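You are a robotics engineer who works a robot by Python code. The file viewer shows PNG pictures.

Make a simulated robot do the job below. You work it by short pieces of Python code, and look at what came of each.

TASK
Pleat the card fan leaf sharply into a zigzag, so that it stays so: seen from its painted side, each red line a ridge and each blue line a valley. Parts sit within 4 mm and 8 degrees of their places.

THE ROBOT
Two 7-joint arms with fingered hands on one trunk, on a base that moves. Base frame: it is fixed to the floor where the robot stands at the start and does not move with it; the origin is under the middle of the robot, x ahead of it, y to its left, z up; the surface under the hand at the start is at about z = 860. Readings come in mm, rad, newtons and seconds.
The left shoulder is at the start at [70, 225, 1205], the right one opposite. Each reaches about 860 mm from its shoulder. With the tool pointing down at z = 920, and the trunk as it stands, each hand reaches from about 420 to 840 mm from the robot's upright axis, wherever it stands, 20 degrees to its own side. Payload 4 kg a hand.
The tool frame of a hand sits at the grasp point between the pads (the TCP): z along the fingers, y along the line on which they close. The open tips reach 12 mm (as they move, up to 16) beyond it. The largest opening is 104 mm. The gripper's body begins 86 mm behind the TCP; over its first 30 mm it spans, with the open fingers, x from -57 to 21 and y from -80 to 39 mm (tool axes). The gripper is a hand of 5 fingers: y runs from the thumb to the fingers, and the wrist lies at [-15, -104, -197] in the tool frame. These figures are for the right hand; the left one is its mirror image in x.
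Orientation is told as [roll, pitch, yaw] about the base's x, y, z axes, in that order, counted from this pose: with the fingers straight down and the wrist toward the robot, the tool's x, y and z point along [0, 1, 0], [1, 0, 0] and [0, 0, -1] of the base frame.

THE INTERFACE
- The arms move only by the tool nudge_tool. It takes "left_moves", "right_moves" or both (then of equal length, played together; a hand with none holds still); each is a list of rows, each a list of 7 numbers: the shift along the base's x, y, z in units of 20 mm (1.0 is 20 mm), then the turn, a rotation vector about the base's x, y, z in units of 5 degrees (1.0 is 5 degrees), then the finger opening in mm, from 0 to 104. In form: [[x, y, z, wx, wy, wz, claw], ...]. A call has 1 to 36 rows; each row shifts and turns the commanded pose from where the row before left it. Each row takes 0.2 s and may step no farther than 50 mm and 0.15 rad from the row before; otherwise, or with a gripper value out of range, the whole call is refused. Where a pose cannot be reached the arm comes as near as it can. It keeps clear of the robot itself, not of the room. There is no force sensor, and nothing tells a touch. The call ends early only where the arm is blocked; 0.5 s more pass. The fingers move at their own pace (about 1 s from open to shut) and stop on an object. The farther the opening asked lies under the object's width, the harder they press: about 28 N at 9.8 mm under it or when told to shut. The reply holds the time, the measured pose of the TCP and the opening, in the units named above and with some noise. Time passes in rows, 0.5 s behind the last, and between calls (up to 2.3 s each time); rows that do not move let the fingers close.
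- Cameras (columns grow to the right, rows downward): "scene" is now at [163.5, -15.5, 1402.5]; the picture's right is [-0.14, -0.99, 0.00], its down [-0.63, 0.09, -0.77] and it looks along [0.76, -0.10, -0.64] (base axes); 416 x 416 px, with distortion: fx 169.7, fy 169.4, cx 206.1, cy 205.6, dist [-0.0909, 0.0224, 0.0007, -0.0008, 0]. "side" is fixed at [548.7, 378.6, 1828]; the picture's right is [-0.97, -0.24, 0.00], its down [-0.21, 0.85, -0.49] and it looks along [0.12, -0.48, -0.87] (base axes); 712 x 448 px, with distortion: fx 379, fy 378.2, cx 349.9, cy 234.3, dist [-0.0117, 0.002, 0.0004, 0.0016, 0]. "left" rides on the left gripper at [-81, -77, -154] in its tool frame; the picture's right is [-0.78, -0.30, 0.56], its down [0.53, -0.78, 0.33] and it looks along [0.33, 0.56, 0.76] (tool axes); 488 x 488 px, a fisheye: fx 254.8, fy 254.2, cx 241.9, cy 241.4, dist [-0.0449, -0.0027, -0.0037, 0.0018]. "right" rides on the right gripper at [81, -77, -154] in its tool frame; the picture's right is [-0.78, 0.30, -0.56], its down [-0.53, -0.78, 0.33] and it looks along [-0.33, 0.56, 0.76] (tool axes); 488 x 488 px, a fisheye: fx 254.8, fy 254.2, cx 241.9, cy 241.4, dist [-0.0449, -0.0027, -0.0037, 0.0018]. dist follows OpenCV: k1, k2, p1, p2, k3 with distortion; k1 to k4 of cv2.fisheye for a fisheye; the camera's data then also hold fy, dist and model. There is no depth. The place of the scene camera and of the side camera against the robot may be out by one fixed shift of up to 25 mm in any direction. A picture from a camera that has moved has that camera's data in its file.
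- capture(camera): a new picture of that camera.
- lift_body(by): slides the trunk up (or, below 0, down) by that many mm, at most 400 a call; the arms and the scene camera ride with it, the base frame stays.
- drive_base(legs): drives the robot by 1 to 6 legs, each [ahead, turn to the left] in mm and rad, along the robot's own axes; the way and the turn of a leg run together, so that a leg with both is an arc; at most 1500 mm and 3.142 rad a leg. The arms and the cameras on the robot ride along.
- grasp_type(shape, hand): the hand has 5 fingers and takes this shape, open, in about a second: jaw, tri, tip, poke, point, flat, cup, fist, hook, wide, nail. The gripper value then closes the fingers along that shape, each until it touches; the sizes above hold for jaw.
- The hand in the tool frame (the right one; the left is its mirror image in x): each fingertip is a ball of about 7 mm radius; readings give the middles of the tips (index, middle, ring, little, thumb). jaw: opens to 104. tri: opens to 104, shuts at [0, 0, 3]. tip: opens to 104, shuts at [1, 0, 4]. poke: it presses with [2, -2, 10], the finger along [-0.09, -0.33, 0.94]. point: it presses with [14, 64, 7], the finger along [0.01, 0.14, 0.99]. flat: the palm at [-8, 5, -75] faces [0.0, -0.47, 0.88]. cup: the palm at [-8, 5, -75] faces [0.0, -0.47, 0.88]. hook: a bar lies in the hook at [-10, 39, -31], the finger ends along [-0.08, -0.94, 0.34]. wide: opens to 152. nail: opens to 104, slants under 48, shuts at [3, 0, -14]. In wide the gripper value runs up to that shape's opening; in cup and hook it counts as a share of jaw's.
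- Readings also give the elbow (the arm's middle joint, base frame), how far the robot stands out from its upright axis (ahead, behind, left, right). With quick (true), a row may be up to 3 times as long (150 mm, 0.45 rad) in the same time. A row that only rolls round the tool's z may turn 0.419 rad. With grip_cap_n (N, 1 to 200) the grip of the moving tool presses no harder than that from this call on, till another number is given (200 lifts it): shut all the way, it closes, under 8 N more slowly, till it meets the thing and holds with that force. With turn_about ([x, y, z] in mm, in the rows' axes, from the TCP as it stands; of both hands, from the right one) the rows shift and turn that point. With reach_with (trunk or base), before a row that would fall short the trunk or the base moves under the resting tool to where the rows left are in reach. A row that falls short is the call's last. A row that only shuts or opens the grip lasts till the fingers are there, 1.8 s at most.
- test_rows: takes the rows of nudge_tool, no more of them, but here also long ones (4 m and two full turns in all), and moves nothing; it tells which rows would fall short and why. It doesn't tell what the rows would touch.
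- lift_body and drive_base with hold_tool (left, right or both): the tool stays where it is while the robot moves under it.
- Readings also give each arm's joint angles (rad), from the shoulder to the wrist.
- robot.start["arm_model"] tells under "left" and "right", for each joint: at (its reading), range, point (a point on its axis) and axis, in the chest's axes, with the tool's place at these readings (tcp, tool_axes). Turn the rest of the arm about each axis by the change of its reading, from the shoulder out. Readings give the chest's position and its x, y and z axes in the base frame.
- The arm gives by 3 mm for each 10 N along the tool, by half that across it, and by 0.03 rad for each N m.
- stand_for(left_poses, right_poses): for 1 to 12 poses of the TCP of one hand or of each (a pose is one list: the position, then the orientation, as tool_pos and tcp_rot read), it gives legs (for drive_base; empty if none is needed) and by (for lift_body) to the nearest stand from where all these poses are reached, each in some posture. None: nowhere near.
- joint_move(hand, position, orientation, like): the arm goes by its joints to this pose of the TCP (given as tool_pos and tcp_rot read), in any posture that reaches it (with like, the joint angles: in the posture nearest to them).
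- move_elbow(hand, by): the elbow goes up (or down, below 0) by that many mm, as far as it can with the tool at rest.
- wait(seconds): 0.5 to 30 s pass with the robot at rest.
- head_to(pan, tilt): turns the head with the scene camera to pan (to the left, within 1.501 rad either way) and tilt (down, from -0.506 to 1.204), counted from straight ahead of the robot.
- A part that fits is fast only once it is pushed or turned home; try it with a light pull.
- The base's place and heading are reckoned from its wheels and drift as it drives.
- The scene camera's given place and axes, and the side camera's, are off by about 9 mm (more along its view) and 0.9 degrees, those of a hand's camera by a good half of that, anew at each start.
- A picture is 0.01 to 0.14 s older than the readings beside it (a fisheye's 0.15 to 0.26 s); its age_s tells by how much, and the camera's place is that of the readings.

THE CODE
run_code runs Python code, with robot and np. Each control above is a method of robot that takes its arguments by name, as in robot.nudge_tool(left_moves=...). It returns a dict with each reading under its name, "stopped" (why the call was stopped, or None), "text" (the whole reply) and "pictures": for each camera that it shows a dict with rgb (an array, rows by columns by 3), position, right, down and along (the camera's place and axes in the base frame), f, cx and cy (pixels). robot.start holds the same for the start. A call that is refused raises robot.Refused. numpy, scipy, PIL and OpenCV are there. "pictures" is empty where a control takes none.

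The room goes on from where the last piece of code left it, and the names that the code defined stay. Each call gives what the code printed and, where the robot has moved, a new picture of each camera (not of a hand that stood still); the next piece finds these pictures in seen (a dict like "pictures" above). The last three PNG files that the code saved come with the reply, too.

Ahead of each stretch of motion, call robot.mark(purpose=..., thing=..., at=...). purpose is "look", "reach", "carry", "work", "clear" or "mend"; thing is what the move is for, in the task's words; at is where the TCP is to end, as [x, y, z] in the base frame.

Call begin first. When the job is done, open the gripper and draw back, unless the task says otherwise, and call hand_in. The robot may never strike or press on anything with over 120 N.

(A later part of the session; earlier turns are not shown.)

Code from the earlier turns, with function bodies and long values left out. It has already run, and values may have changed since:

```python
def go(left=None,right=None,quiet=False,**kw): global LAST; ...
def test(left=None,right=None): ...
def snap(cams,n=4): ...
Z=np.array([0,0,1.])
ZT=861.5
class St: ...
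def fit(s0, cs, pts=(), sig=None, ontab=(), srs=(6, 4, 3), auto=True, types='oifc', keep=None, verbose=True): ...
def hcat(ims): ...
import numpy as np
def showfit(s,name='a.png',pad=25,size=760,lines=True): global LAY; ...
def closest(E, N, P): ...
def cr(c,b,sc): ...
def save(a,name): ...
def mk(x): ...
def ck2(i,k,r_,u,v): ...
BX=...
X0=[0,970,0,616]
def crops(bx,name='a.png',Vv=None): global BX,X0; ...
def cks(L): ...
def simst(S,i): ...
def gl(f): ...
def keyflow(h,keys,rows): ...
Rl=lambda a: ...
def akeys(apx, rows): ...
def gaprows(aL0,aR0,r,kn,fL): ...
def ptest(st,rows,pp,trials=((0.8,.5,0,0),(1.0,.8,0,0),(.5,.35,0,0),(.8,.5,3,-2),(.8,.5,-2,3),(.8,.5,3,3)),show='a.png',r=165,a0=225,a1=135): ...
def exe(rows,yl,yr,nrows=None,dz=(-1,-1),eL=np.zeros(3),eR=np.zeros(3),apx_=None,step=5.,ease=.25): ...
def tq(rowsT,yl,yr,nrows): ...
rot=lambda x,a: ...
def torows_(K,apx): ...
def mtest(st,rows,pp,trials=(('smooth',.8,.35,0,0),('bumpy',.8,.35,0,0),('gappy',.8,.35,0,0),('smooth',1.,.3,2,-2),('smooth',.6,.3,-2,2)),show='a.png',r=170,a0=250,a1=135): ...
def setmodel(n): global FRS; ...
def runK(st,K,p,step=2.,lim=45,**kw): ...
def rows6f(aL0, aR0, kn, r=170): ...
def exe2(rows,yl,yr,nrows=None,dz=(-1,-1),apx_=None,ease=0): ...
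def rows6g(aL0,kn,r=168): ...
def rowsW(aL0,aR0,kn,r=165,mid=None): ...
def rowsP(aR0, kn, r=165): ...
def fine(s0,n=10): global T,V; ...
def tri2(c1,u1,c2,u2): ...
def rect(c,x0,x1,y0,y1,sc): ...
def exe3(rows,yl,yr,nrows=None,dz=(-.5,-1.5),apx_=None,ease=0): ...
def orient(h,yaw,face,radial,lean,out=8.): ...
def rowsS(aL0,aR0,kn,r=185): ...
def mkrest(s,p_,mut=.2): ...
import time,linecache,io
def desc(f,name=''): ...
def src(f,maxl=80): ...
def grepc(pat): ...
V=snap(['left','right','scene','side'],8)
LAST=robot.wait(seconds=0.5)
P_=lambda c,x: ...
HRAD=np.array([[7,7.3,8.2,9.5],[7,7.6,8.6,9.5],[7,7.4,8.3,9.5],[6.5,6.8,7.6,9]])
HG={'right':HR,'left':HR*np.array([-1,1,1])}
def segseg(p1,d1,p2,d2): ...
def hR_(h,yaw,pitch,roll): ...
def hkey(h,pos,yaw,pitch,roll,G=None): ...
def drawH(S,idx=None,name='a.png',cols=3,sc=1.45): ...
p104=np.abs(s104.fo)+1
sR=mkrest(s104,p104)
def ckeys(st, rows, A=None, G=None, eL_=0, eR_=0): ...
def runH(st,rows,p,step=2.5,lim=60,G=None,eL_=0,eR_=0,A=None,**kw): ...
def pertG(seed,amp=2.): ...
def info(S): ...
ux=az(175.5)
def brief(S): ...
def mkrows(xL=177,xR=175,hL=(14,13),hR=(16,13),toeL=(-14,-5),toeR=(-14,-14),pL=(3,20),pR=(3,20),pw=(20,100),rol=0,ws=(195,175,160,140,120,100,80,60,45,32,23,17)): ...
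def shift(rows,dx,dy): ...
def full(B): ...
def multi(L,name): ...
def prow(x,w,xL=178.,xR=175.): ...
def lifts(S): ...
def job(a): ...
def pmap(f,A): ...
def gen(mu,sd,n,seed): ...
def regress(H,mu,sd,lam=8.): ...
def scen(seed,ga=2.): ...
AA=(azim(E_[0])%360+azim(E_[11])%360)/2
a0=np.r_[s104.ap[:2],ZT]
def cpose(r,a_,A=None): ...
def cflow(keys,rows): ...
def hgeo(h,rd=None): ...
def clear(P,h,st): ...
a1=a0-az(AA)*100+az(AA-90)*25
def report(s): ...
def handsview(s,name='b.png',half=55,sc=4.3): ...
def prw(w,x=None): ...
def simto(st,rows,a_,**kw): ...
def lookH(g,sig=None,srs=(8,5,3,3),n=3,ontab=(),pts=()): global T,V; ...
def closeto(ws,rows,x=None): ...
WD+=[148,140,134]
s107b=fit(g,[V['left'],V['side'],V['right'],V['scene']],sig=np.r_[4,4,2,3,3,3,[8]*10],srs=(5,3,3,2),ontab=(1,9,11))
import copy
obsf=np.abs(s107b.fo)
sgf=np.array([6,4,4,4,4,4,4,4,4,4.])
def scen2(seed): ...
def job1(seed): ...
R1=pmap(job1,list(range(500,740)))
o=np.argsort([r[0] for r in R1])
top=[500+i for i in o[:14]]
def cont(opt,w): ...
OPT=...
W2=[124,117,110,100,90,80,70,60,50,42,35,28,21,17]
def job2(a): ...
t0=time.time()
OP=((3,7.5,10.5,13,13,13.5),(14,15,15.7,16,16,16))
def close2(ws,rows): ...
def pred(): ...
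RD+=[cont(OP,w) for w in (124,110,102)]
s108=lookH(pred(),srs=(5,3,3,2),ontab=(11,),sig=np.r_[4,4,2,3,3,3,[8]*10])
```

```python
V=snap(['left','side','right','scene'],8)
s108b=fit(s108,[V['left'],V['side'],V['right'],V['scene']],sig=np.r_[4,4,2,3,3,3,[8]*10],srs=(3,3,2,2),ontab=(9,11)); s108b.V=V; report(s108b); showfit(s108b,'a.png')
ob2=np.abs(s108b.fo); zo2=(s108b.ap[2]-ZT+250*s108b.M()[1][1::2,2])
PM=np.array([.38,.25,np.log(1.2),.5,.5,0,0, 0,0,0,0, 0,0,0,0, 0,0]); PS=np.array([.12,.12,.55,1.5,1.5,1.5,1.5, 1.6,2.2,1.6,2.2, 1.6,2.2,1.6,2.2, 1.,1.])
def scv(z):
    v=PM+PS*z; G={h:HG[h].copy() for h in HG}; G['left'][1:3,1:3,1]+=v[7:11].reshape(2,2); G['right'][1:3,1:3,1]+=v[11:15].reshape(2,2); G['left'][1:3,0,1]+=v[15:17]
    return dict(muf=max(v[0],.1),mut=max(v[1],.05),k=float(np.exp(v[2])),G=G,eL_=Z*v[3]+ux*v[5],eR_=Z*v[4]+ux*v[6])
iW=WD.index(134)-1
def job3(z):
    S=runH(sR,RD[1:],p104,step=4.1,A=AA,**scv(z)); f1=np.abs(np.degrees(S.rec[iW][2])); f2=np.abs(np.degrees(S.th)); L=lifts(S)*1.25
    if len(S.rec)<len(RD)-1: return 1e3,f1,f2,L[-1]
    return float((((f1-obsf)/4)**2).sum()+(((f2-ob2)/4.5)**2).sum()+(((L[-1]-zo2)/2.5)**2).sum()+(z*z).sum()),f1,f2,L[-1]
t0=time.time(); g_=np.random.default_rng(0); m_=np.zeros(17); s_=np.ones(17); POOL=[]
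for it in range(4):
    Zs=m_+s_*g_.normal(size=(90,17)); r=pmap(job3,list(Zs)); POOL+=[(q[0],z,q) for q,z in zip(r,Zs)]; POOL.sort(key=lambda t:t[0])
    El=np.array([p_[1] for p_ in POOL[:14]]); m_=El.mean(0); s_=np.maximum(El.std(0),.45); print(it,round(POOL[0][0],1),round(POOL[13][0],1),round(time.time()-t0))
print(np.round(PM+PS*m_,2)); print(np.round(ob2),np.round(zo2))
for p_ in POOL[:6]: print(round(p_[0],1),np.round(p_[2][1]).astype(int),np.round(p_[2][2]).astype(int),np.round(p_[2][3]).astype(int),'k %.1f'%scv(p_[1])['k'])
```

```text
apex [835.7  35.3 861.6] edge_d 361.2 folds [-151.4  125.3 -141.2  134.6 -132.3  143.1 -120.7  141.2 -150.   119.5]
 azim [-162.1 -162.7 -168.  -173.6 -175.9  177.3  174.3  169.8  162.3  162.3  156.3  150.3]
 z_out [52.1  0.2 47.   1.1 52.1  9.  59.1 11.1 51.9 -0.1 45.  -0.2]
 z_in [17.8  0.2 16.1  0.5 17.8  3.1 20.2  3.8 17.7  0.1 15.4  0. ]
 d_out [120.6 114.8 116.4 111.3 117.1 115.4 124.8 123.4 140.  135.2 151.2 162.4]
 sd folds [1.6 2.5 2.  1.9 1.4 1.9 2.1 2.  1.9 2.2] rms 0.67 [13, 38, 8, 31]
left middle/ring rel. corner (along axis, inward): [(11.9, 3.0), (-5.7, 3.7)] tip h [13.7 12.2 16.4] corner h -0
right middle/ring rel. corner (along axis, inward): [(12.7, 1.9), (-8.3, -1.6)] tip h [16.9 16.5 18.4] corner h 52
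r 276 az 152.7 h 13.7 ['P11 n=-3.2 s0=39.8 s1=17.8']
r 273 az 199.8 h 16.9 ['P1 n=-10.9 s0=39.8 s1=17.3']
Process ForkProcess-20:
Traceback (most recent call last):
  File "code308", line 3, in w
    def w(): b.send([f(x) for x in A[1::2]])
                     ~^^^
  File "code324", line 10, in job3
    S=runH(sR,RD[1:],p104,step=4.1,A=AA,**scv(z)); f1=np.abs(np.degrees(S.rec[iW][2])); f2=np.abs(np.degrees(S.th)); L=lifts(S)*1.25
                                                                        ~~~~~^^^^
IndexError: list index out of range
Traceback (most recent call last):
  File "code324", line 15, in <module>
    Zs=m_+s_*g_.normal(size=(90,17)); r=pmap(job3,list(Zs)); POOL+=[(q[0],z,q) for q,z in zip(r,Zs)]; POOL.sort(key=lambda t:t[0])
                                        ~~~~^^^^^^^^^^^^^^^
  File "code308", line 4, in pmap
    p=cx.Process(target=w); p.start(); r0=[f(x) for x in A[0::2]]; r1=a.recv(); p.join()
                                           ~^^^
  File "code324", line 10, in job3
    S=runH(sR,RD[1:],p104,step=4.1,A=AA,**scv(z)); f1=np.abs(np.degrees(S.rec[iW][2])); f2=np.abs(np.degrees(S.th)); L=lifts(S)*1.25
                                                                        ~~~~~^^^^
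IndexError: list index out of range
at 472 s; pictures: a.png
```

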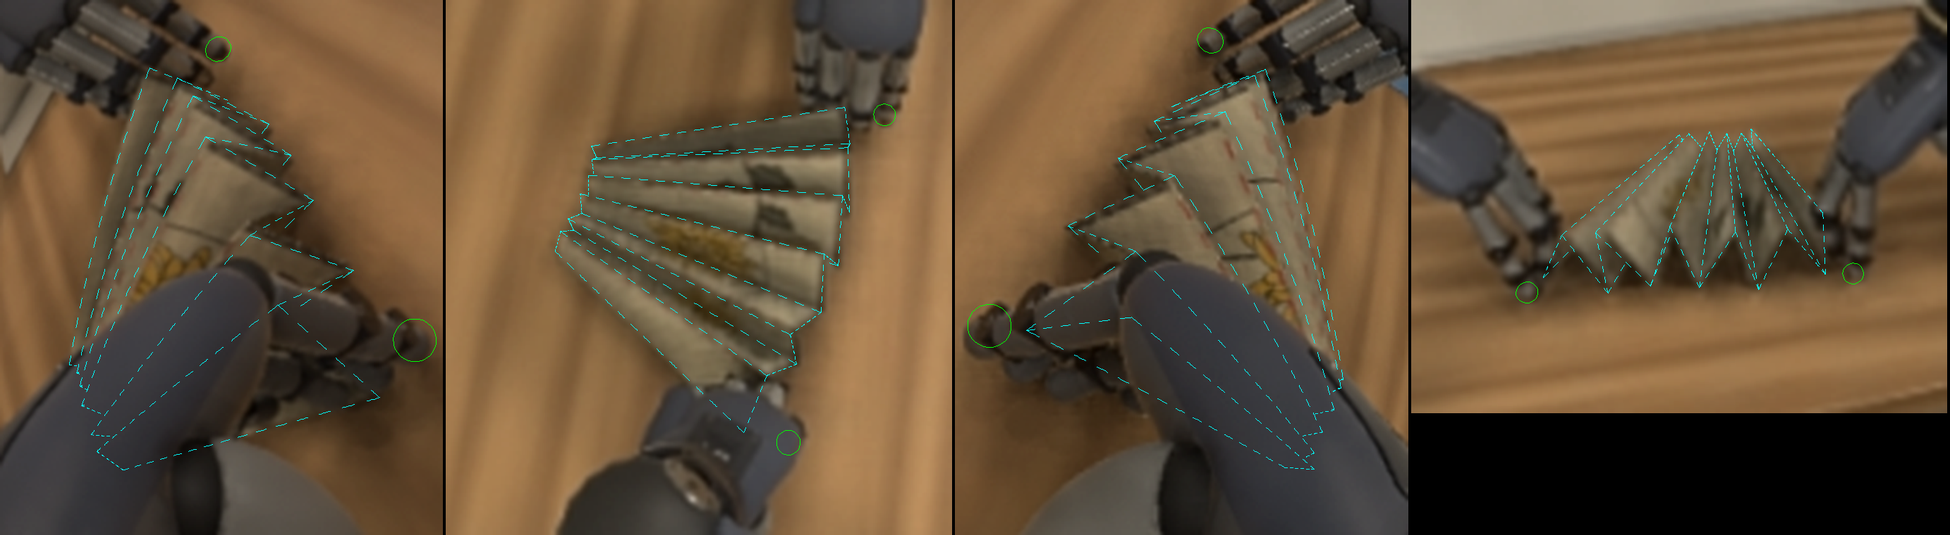

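```python
ob2=(np.abs(s108b.fo)*.65+np.abs(s108.fo)*.35); zo2=np.array([0,1,8,9,0,0.])
def job3(z):
    S=runH(sR,RD[1:],p104,step=4.1,A=AA,**scv(z))
    if len(S.rec)<len(RD)-1: return 1e3,obsf*0,obsf*0,zo2*0
    f1=np.abs(np.degrees(S.rec[iW][2])); f2=np.abs(np.degrees(S.th)); L=lifts(S)*1.25
    return float((((f1-obsf)/4)**2).sum()+(((f2-ob2)/4.5)**2).sum()+(((L[-1]-zo2)/2.5)**2).sum()+(z*z).sum()),f1,f2,L[-1]
t0=time.time(); g_=np.random.default_rng(0); m_=np.zeros(17); s_=np.ones(17); POOL=[]
for it in range(4):
    Zs=m_+s_*g_.normal(size=(90,17)); r=pmap(job3,list(Zs)); POOL+=[(q[0],z,q) for q,z in zip(r,Zs)]; POOL.sort(key=lambda t:t[0])
    El=np.array([p_[1] for p_ in POOL[:14]]); m_=El.mean(0); s_=np.maximum(El.std(0),.45); print(it,round(POOL[0][0],1),round(POOL[13][0],1),round(time.time()-t0))
print(np.round(PM+PS*m_,2)); print(np.round(ob2),np.round(zo2))
for p_ in POOL[:8]: print(round(p_[0],1),np.round(p_[2][1]).astype(int),np.round(p_[2][2]).astype(int),np.round(p_[2][3]).astype(int),'k %.1f'%scv(p_[1])['k'])
```

```text
0 49.4 95.5 77
1 49.0 76.6 163
2 36.1 59.6 252
3 36.1 50.8 329
[ 0.4   0.22  0.53  1.79  0.66 -1.84  0.45  1.07 -0.19  2.27  0.36  1.09 -0.74  0.63  1.   -0.09 -0.87]
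[152. 126. 141. 136. 132. 141. 122. 140. 150. 121.] [0. 1. 8. 9. 0. 0.]
36.1 [138 111 119 118 115 114 118 129 124 109] [162 123 143 130 123 143 125 141 146 113] [ 1  0 11 11  0  0] k 1.7
38.0 [135 113 119 118 116 114 119 129 124 111] [158 122 142 135 124 138 129 142 145 121] [0 0 8 8 0 0] k 1.7
38.2 [135 112 118 118 116 114 118 129 124 109] [160 121 142 133 124 139 127 144 144 112] [ 1  0  9  8  0 -1] k 1.7
39.5 [133 116 119 118 117 114 119 131 124 109] [160 128 143 130 124 143 129 142 143 110] [0 0 9 9 0 0] k 1.5
42.2 [132 113 117 117 116 113 118 128 123 111] [159 122 138 132 126 134 129 144 142 116] [2 0 6 6 0 0] k 2.1
42.7 [136 112 118 118 115 114 118 129 124 110] [162 123 136 133 128 133 130 145 142 119] [0 0 5 5 0 0] k 1.8
45.1 [128 116 118 117 116 112 119 128 123 112] [159 122 138 132 126 134 128 144 142 114] [1 0 6 6 0 0] k 2.1
46.4 [133 112 117 117 115 112 118 128 123 111] [159 125 137 132 128 132 130 146 140 114] [1 0 4 4 0 0] k 1.9
at 472 s; pictures: none, as the robot has not moved
```

```python
ENS=[]
for p_ in POOL[:10]:
    kw=scv(p_[1]); S=runH(sR,RD[1:],p104,step=4.1,A=AA,**kw); S.rec=[]; ENS.append((S,kw))
r102=RD[-1]
def cont3(y,w):
    # y: pL at 96,75,50 ; hL at 96,75,50 ; toeL 96 ; pR at 96,70,40 ; hR at 96,70,40
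    r=list(cont(OP,w)); I=np.interp
    r[4]=I(w,[17,50,75,96,102],[3,y[2],y[1],y[0],r102[4]]); r[2]=I(w,[17,50,75,96,102],[14,y[5],y[4],y[3],r102[2]]); r[3]=I(w,[20,70,96,102],[-14,y[6],y[6],r102[3]])
    r[10]=I(w,[17,40,70,96,102],[5,y[9],y[8],y[7],r102[10]]); r[8]=I(w,[17,40,70,96,102],[15,y[12],y[11],y[10],r102[8]]); return tuple(r)
W3=[99,96,90,83,75,67,59,50,42,35,28,21,17]
def runfrom(i,rows,step=4.1):
    S,kw=ENS[i]; S=copy.copy(S); S.rec=[]; S.p=S.p.copy(); K,_=ckeys(sR,rows,AA,kw['G'],kw['eL_'],kw['eR_'])
    for k_ in K:
        S.run([k_],step)
        if lifts(S)[-1].max()>45: break
    return S
def job4(a):
    y,i=a; S=runfrom(i,[cont3(y,w) for w in W3]); L=lifts(S)
    return (float(L[2:,:].max(1).mean()*.5+L[1:].max()*.5) if len(S.rec)==len(W3) else 60.),int(S.p.min()),np.round(L.max(1)).astype(int)
Y={'same':[13,11,7.5,16,15.8,15,-7,16.4,17,12,19,19,17],
'up6':[6,6,5,16,16,15,-7,16.4,17,12,19,19,17],
'up2':[2,3,3,16,16,15,-7,16.4,17,12,19,19,17],
'low':[13,11,7.5,12.5,13,14,-7,16.4,17,12,19,19,17],
'up8low':[8,8,6,13,14,14,-7,16.4,17,12,19,19,17],
'up4low':[4,5,5,13,14,15,-7,16.4,17,12,19,19,17],
'up8toe':[8,8,6,15,15,15,-14,16.4,17,12,19,19,17],
'up8R':[8,8,6,15,15,15,-7,20,22,14,19,19,17]}
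t0=time.time()
for nm,y in Y.items():
    r=pmap(job4,[(y,i) for i in range(10)]); print(nm,[int(q[0]) for q in r],min(q[1] for q in r),r[0][2],r[1][2],round(time.time()-t0))
```

```text
same [1, 1, 4, 60, 3, 1, 8, 60, 2, 7] 62 [5 2 1 1 1 2 2 2 2 1 2 0 0] [4 2 2 2 2 1 1 1 1 1 2 0 0] 12
up6 [2, 3, 2, 3, 1, 1, 2, 8, 2, 1] 104 [4 4 1 1 1 2 2 2 2 1 2 0 0] [4 4 5 0 1 1 1 1 1 1 1 0 0] 24
up2 [2, 2, 4, 6, 1, 3, 2, 2, 2, 2] 104 [4 4 1 1 1 2 2 2 2 1 1 0 0] [4 4 4 1 1 1 0 1 1 1 1 0 0] 35
low [60, 2, 1, 60, 2, 1, 60, 60, 5, 2] 70 [36 70] [3 3 2 2 1 1 1 2 2 2 2 0 0] 46
up8low [60, 1, 1, 60, 2, 1, 3, 7, 60, 2] 70 [29 61] [3 3 0 0 0 0 1 2 2 2 2 0 0] 58
up4low [3, 1, 1, 3, 4, 1, 2, 7, 2, 2] 104 [4 6 0 0 1 1 2 2 2 1 2 0 0] [3 3 1 0 0 0 1 2 1 1 2 0 0] 69
up8toe [2, 2, 2, 5, 2, 1, 7, 1, 2, 1] 104 [4 4 1 1 1 1 2 2 2 1 2 0 0] [4 4 0 1 1 1 0 2 1 1 1 0 0] 82
up8R [2, 7, 2, 1, 6, 1, 8, 5, 2, 5] 104 [14  3  2  2  2  3  3  2  2  2  2  0  0] [ 8 14  3  1  1  1  1  2  1  1  2  0  0] 96
at 472 s; pictures: none, as the robot has not moved
```

```python
Y={'a':[5,5,4,16,16,15,-12,16.4,17,12,19,19,17],
'b':[5,5,4,17,17,16,-14,16.4,17,12,19,19,17],
'c':[3,4,4,16,16,15,-10,16.4,17,12,19,19,17],
'd':[7,6,5,17.5,17,16,-14,15.5,16,12,19,19,17],
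'e':[3,3,3,17.5,17,16,-14,15.5,16,12,19,19,17],
'f':[5,5,4,16,16,15,-12,13,13,10,19,19,17]}
def job5(a):
    y,i,km=a; S0,kw=ENS[i]; keep=S0.k; S0.k=keep*km
    S=runfrom(i,[cont3(y,w) for w in W3],step=2.5); S0.k=keep; L=lifts(S)
    return (int(L[1:].max()) if len(S.rec)==len(W3) else 99),int(S.p.min())
t0=time.time()
for nm,y in Y.items():
    r=pmap(job5,[(y,i,km) for km in (1,1.35) for i in range(10)]); print(nm,[q[0] for q in r],min(q[1] for q in r),round(time.time()-t0))
```

```text
a [3, 2, 2, 5, 2, 2, 3, 3, 2, 3, 3, 2, 3, 3, 2, 2, 3, 2, 2, 2] 104 33
b [2, 1, 2, 2, 2, 1, 2, 2, 3, 2, 2, 1, 3, 3, 2, 1, 2, 2, 2, 2] 104 61
c [3, 2, 2, 3, 3, 2, 4, 3, 2, 3, 3, 2, 3, 3, 2, 2, 3, 2, 2, 3] 104 92
d [2, 1, 2, 2, 2, 1, 2, 2, 2, 2, 2, 1, 2, 2, 2, 1, 2, 2, 3, 2] 104 119
e [2, 1, 2, 1, 2, 1, 2, 1, 3, 1, 2, 1, 1, 2, 2, 1, 2, 1, 2, 1] 104 154
f [3, 2, 3, 3, 2, 2, 3, 2, 2, 3, 3, 1, 3, 3, 2, 2, 3, 2, 2, 2] 104 189
at 472 s; pictures: none, as the robot has not moved
```

```python
YY=[5,4.5,4,17.3,17,16,-14,15.5,16,12,19,19,17]
def close3(ws,rows,dry=False):
    PL,PR=cflow([cpose(cont3(YY,w),a1) for w in ws],rows)
    if dry: return test(PL,PR)
    robot.mark(purpose='work',thing='gather and press the pleats of the card fan leaf',at=[float(v) for v in PR[-1][0]]); return go(PL,PR)
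tx=close3([96,88,75,50,35,17],[3,2,2,3,2,3],True); print(tx[:300])
if tx.startswith('every row'):
    close3([96,88],[3,2]); R3=[cont3(YY,w) for w in (99,96,88)]
    def pred3():
        S=runfrom(1,R3); g=S.st(); g=St(g.ap+(a1-a0)+np.array([1,0,0]),g.R,g.fo,g.kref); print('sim',np.round(g.fo)); return g
    s109=lookH(pred3(),srs=(5,3,3,2),ontab=(11,),sig=np.r_[4,4,2,3,3,3,[8]*10]); save(hcat([cr(V['scene'],(115,185,225,240),17)]),'c.png')
```

```text
every row is in reach
left fingertips at the last pose, as now bent (base frame): [[586.0, 83.0, 873.0], [602.0, 78.0, 872.0], [617.0, 71.0, 876.0], [632.0, 68.0, 895.0], [628.0, 193.0, 881.0]]
right fingertips at the last pose, as now bent (base frame): [[585.0, 29.0, 874.0], [602.0, 34.0, 872.0], 
left pos [614.1 206.4 883.4] rpy [   0.     5.  -108.3] grip 97.5 err [-0.2  0.1 -0.3] [ 0.2 -0.1 -0. ] q [ 1.47  0.54 -1.35  0.94  1.96 -1.61 -1.48]
right pos [593.7 -96.8 896.4] rpy [ 0.2 15.4 98.1] grip 97.0 err [ 1.5 -1.8  3.1] [0.3 0.3 0.3] q [ 1.44  0.4  -1.27  1.19  1.67 -1.54 -0.93]
sim [-166.  134. -138.  139. -136.  133. -141.  148. -146.  142.]
apex [841.1  40.8 861.9] edge_d 367.2 folds [-156.3  126.1 -154.4  148.5 -124.6  152.2 -127.3  146.1 -171.8  123.2]
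 azim [-164.8 -165.  -169.7 -175.8 -174.9  178.1  173.8  172.4  163.7  166.4  162.   155.1]
 z_out [52.2  0.2 48.   3.  54.8 12.5 60.8  9.4 45.  -5.7 42.8  0.1]
 z_in [18.   0.3 16.6  1.3 18.9  4.5 20.9  3.4 15.6 -1.7 14.8  0.3]
 d_out [124.8 119.3 122.1 117.7 123.5 120.9 131.6 126.1 142.4 134.2 145.  156.3]
 sd folds [1.8 3.6 2.3 3.1 2.7 2.5 2.7 2.4 2.4 2.1] rms 0.97 [11, 37, 5, 21]
left middle/ring rel. corner (along axis, inward): [(9.2, 0.2), (-7.1, 4.5)] tip h [14.2 12.7 16.7] corner h 0
right middle/ring rel. corner (along axis, inward): [(12.2, -1.6), (-8.3, -4.9)] tip h [16.8 16.4 19.8] corner h 52
r 275 az 156.1 h 14.2 ['P11 n=4.4 s0=43.2 s1=14.2']
r 274 az 198.0 h 16.8 ['P1 n=-14.3 s0=40.3 s1=16.8']
at 478 s; pictures: scene, right, left, side, a.png, b.png, c.png
```

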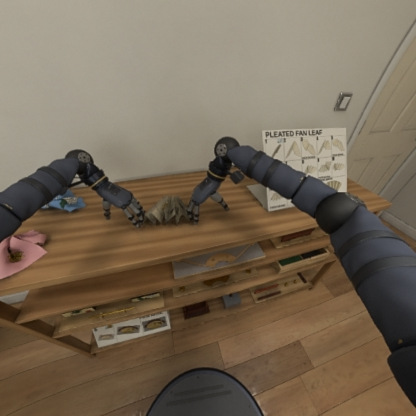

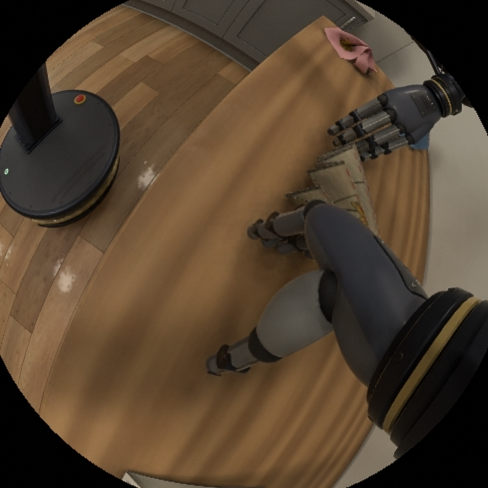

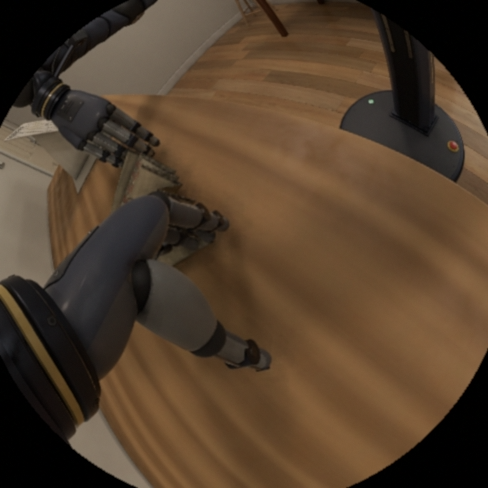

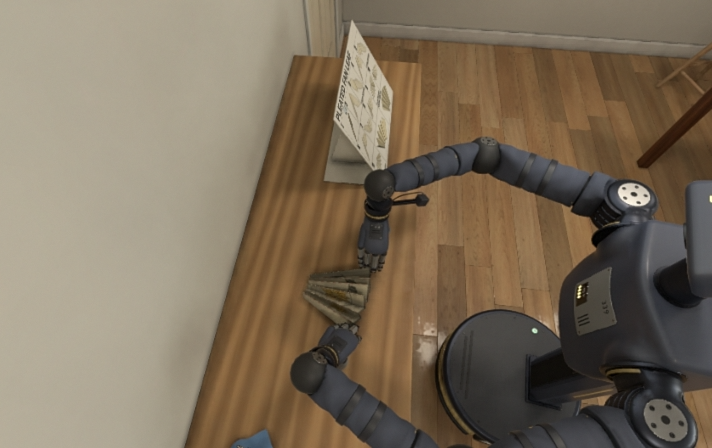

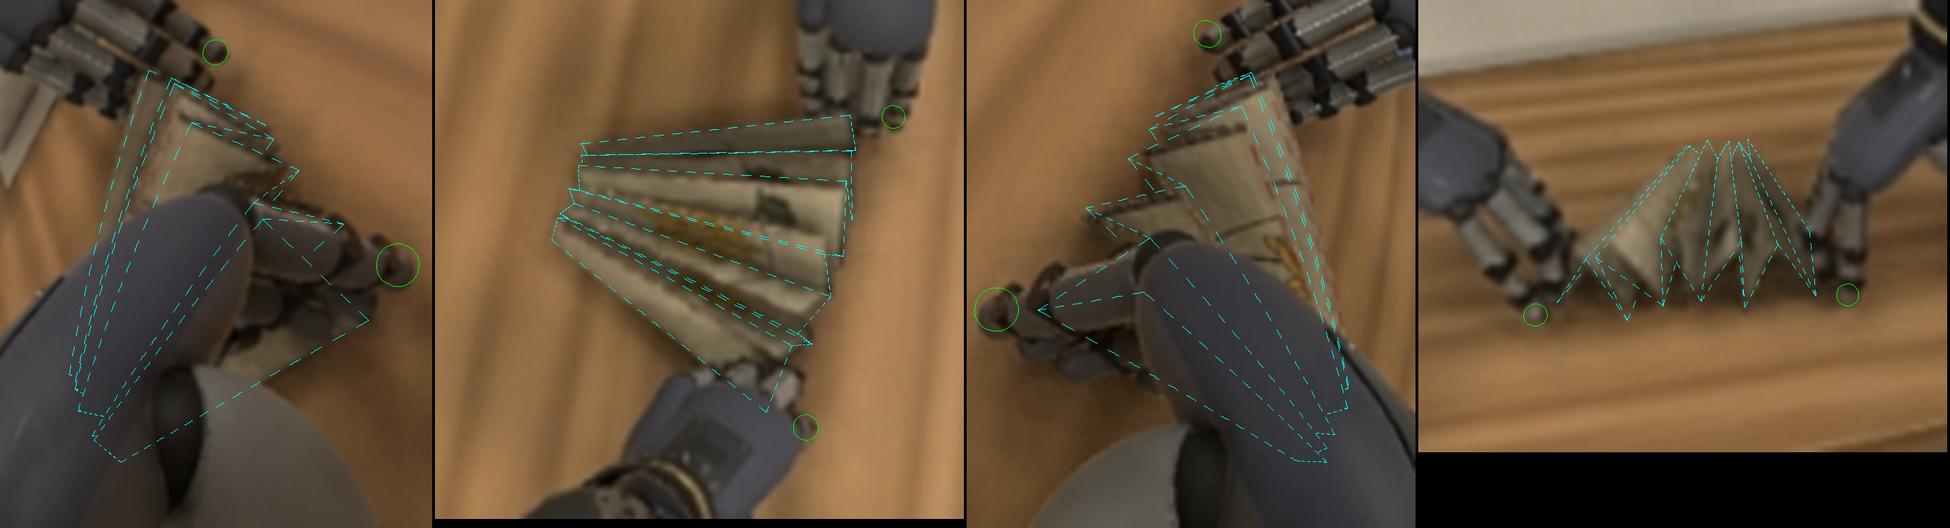

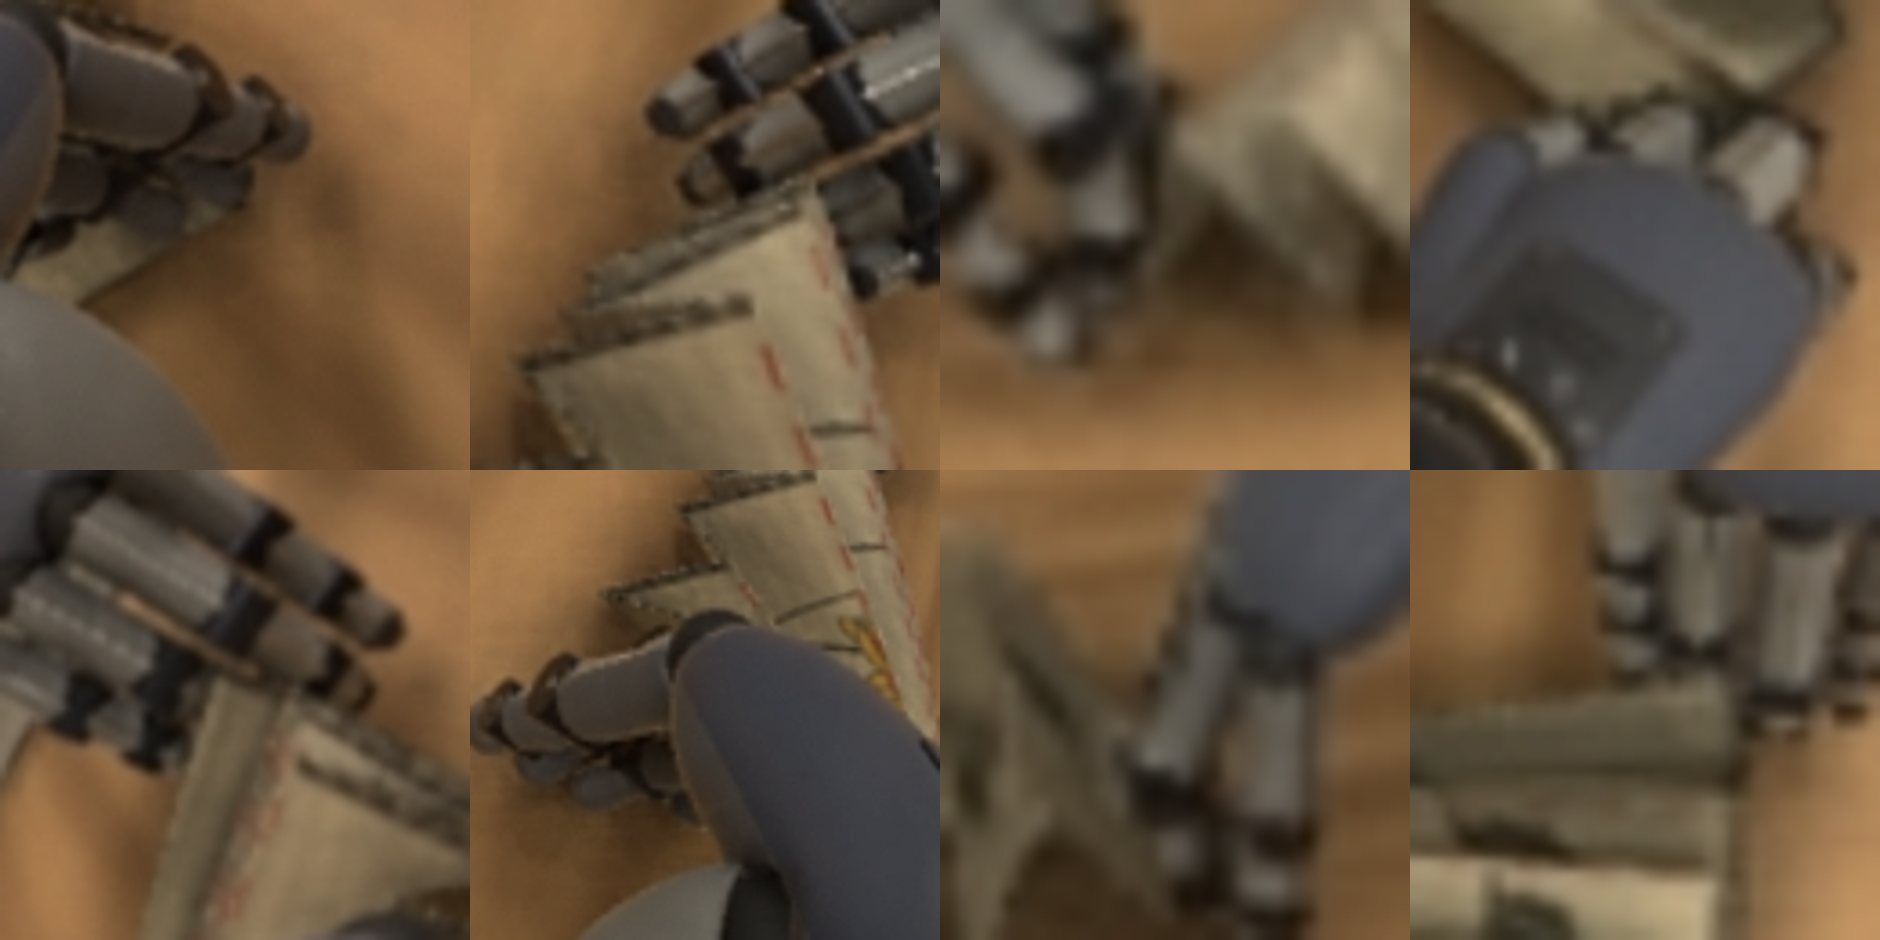

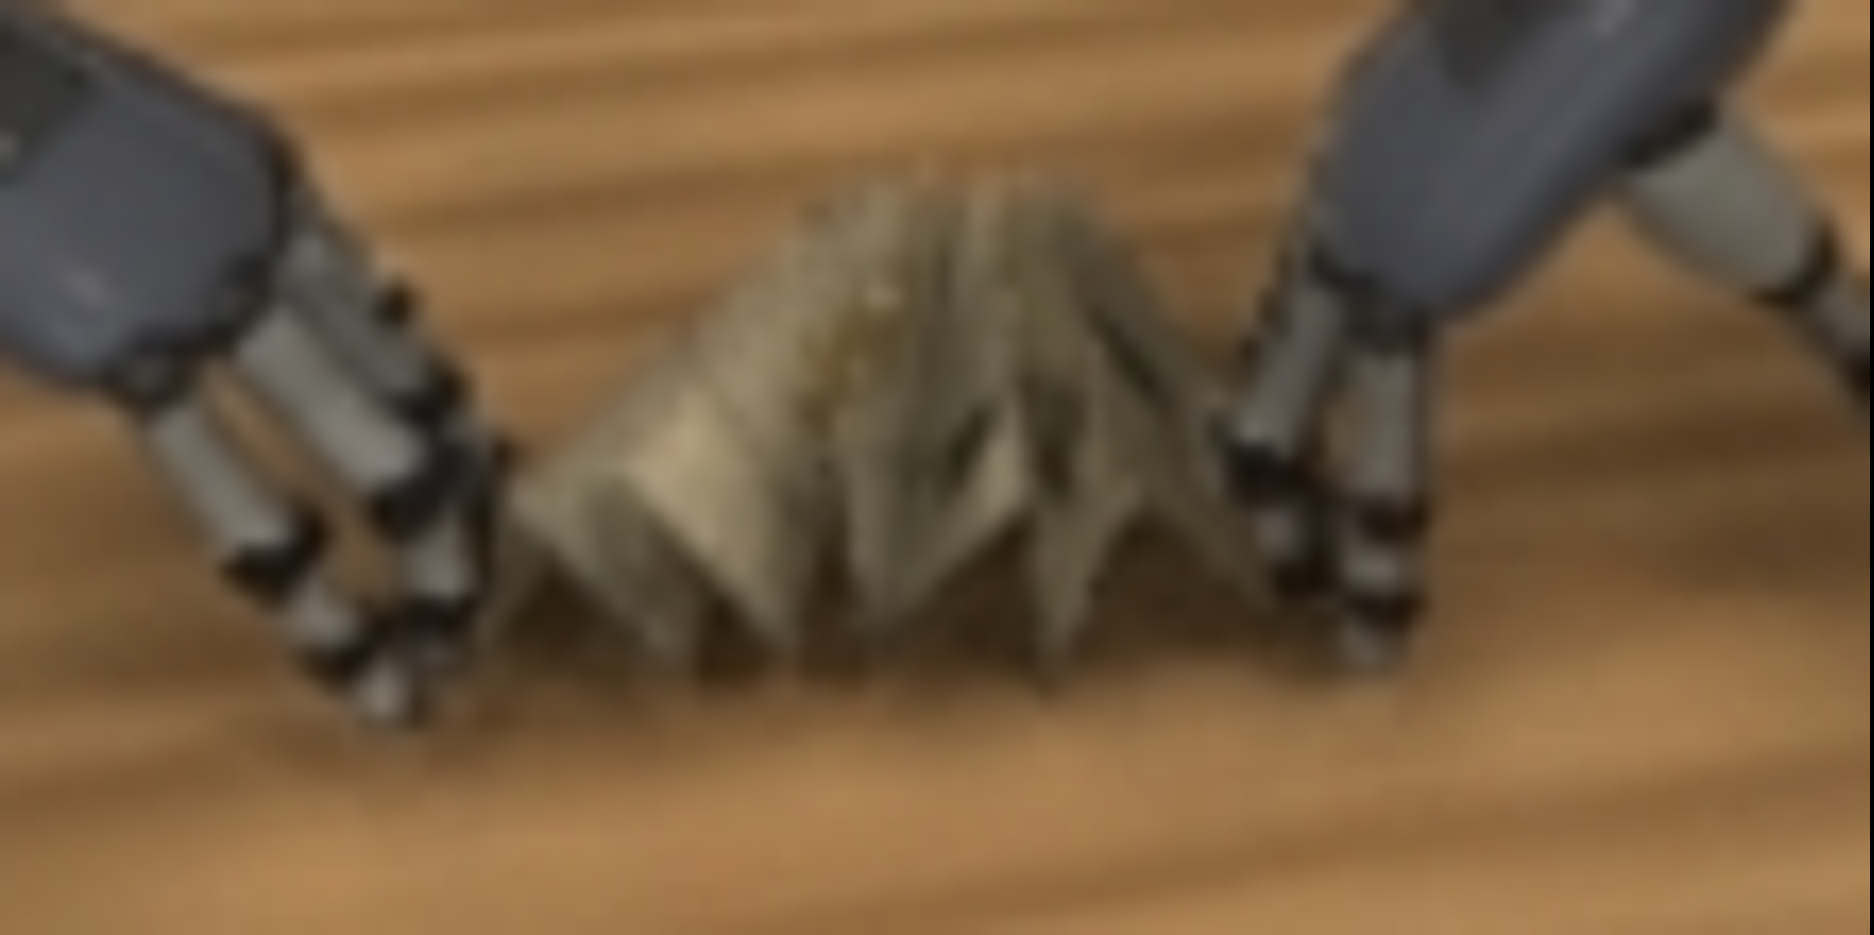

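```python
V=snap(['left','side','right','scene'],8); s109.V=V
crops([('left',(105,135,235,285),6.2),('right',(255,125,395,265),6.6)],'a.png')
BXa,X0a=BX,X0
crops([('side',(295,255,385,345),10.4),('scene',(135,185,205,235),14)],'b.png')
print(LAST['left_fingertips'],LAST['right_fingertips'])
def nearest(s,h):
    E,N=s.M()[1:3]; G=hgeo(h); ks=(10,9) if h=='left' else (0,1)
    for f_,nm in enumerate(['index','middle','ring','little']):
        us=np.linspace(0,2.3,47); X=np.array([G[f_,int(u)]+(G[f_,int(u)+1]-G[f_,int(u)])*(u-int(u)) for u in us]); rr=np.interp(us,range(4),HRAD[f_])
        Q=closest(E,N,X-s.ap)[:,ks[0]]; d=np.linalg.norm(X-s.ap-Q,axis=1)-rr; i=d.argmin()
        print(h,nm,'gap %.1f at u %.2f r %.0f h %.0f | tip %.1f DIP %.1f PIP %.1f'%(d[i],us[i],np.linalg.norm(Q[i]),Q[i,2]+s.ap[2]-ZT,d[0],d[20],d[40]))
nearest(s109,'left'); nearest(s109,'right')
```

```text
X0 [np.int64(0), np.int64(810)]
X0 [np.int64(0), np.int64(940)]
[[-6.0, 59.4, 2.5], [10.6, 58.7, 4.1], [27.1, 60.2, 0.0], [42.4, 56.9, -19.7], [0.1, -60.0, 1.0]] [[5.0, 57.0, 3.1], [-11.1, 58.5, 3.1], [-26.5, 59.0, -0.7], [-44.1, 57.4, -19.0], [0.8, -59.5, 0.8]]
left index gap 19.5 at u 0.00 r 249 h 10 | tip 19.5 DIP 27.5 PIP 41.3
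left middle gap 4.1 at u 0.00 r 249 h 9 | tip 4.1 DIP 6.5 PIP 18.7
left ring gap 1.1 at u 0.00 r 242 h 12 | tip 1.1 DIP 6.3 PIP 24.0
left little gap 15.6 at u 0.00 r 229 h 24 | tip 15.6 DIP 23.7 PIP 39.9
right index gap 21.5 at u 0.00 r 249 h 14 | tip 21.5 DIP 25.8 PIP 29.6
right middle gap 3.1 at u 1.30 r 249 h 37 | tip 10.1 DIP 3.6 PIP 6.0
right ring gap -0.5 at u 1.65 r 244 h 51 | tip 8.1 DIP 1.8 PIP 4.1
right little gap 6.0 at u 0.85 r 227 h 47 | tip 7.2 DIP 6.2 PIP 21.5
at 486 s; pictures: a.png, b.png
```

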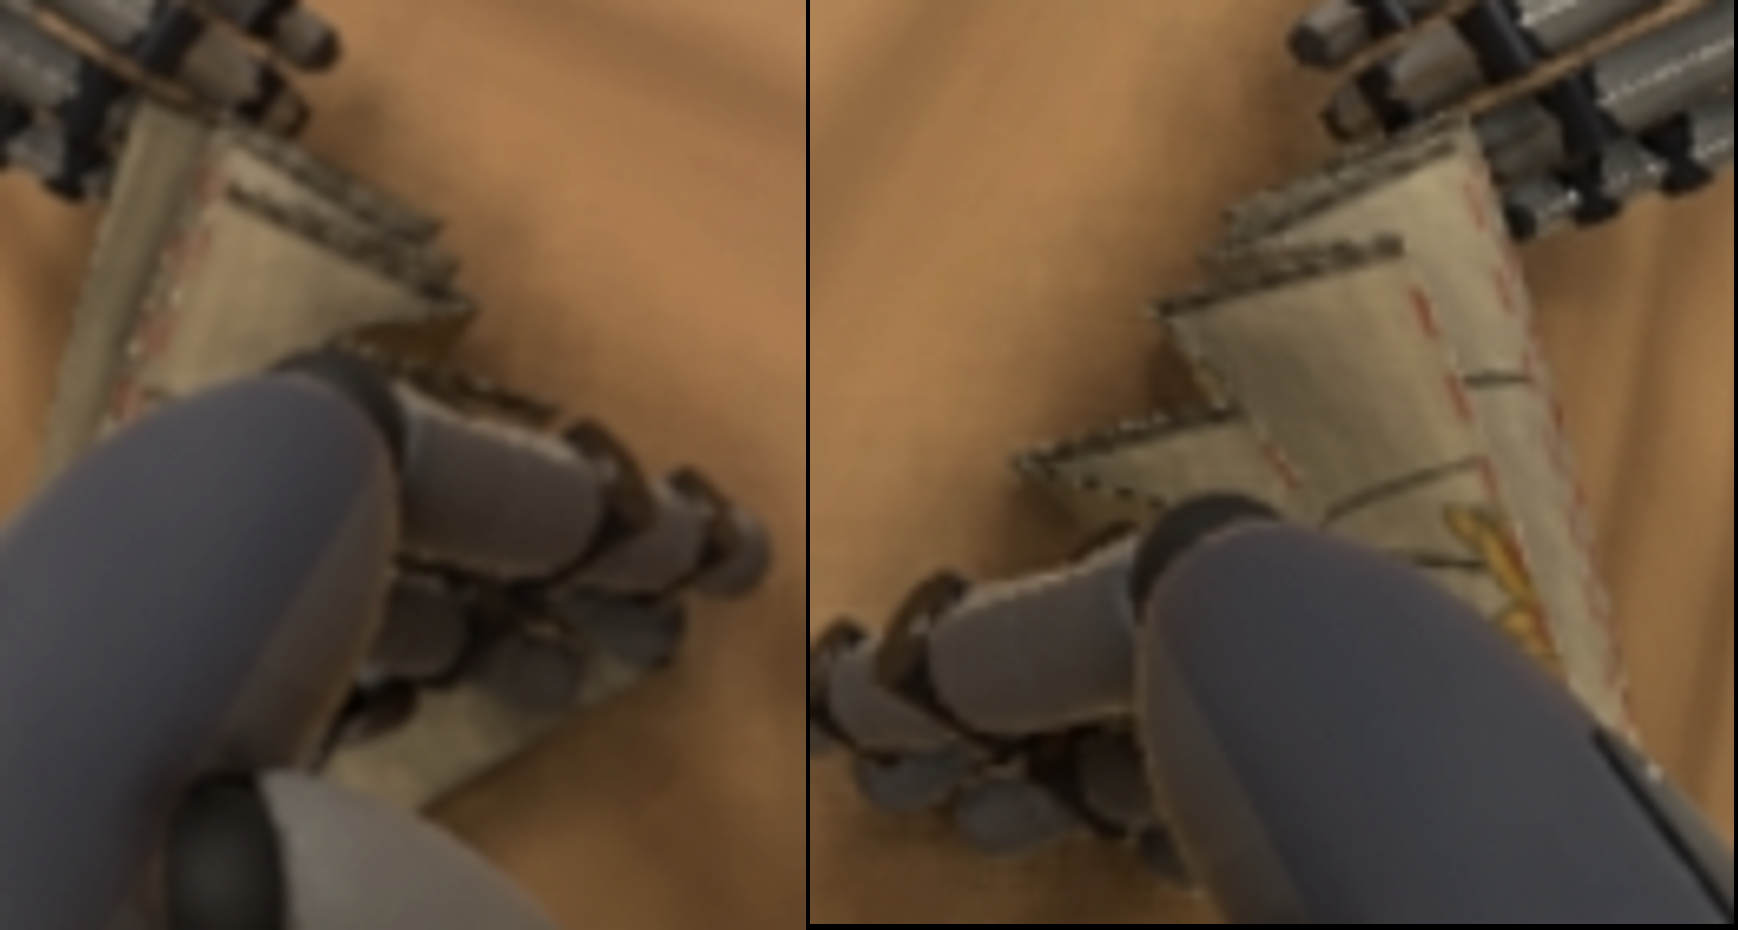

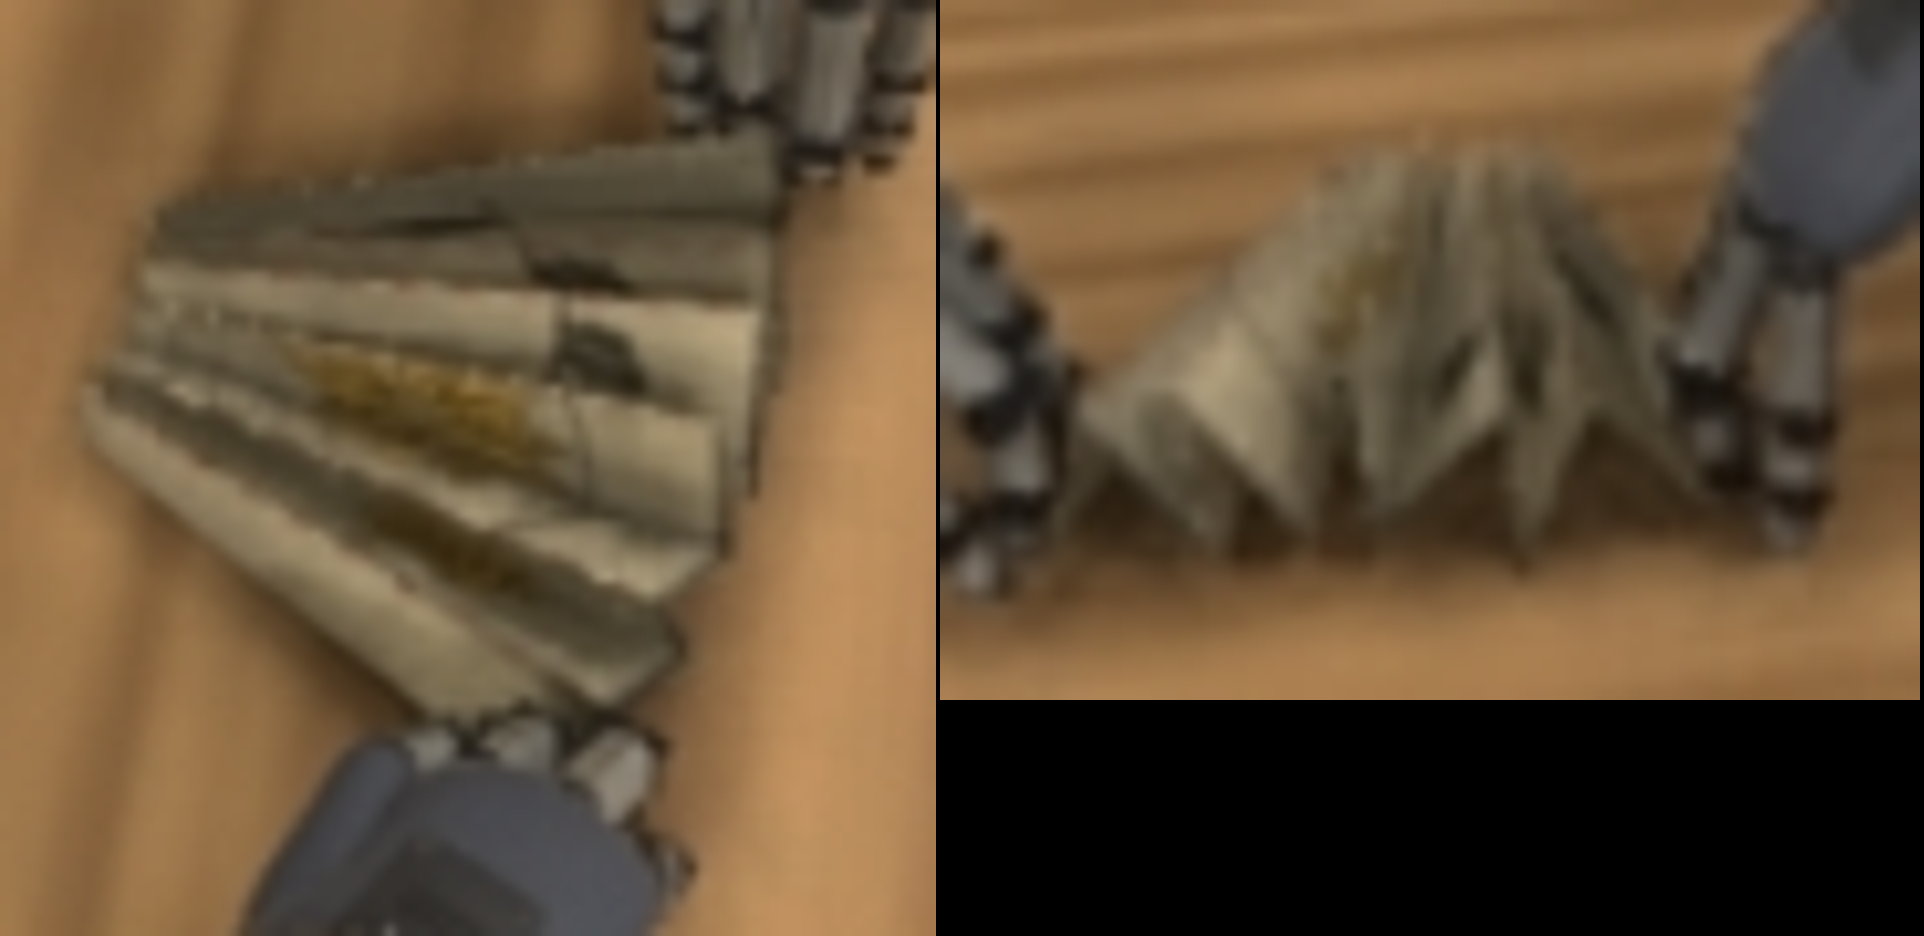

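```python
print(src(ck2))
BXb,X0b=BX,X0
BX,X0=BXa,X0a
pts=cks([(0,250,145,100),(1,250,440,228),(2,250,220,135),(3,250,458,268),(4,250,228,190),(5,250,472,308),(6,250,345,348),(11,250,672,660),(10,250,1470,120),(9,250,1222,222),(8,250,1460,145),(7,250,1205,265),(6,250,1400,240),(5,250,1152,308),(4,250,1240,410),(3,250,1012,462)])
BX,X0=BXb,X0b
pts+=cks([(0,250,772,135),(2,250,778,215),(4,250,757,305),(6,250,718,425),(7,250,722,552),(8,250,652,600),(9,250,682,648),(10,250,603,700),(11,85,85,428),(0,85,160,208),(10,250,1085,400),(9,250,1222,558),(8,250,1172,390),(7,250,1310,538),(5,250,1378,522),(3,250,1522,565),(2,250,1590,405)])
s109b=fit(s109,[V['left'],V['side'],V['right'],V['scene']],pts=pts,auto=False,sig=np.r_[6,6,3,5,5,5,[25]*10],ontab=(11,)); s109b.V=V; report(s109b); showfit(s109b,'a.png'); nearest(s109b,'left'); nearest(s109b,'right')
```

```text
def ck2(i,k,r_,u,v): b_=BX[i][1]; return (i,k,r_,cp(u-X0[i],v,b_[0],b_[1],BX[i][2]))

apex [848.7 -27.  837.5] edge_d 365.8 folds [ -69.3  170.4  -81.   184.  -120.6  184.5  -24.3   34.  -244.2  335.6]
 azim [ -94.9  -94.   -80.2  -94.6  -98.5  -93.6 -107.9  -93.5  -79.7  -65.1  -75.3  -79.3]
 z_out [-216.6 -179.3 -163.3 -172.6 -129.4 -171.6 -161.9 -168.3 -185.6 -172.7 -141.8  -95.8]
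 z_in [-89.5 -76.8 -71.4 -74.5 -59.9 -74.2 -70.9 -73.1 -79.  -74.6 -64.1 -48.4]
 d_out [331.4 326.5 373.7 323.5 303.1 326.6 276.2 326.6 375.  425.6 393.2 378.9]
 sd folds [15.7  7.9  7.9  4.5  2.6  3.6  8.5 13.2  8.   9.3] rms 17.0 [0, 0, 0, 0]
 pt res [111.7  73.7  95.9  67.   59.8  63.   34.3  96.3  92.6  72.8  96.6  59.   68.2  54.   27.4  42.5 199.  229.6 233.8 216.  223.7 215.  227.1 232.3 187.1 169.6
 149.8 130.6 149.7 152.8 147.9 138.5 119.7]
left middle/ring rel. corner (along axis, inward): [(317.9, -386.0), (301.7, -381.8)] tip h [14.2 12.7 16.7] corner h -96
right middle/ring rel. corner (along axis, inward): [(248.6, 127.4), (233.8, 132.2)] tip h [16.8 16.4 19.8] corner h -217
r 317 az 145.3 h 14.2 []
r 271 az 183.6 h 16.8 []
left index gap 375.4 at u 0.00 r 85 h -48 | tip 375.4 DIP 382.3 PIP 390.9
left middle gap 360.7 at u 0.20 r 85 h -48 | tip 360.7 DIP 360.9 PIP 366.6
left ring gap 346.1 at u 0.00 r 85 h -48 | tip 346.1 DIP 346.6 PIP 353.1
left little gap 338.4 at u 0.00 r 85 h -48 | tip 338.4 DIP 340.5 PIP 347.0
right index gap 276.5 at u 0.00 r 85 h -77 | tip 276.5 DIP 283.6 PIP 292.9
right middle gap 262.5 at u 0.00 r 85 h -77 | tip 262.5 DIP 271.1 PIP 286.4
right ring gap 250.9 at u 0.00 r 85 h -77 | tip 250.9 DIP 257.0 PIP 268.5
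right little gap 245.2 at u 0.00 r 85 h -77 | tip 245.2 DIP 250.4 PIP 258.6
at 486 s; pictures: a.png
```

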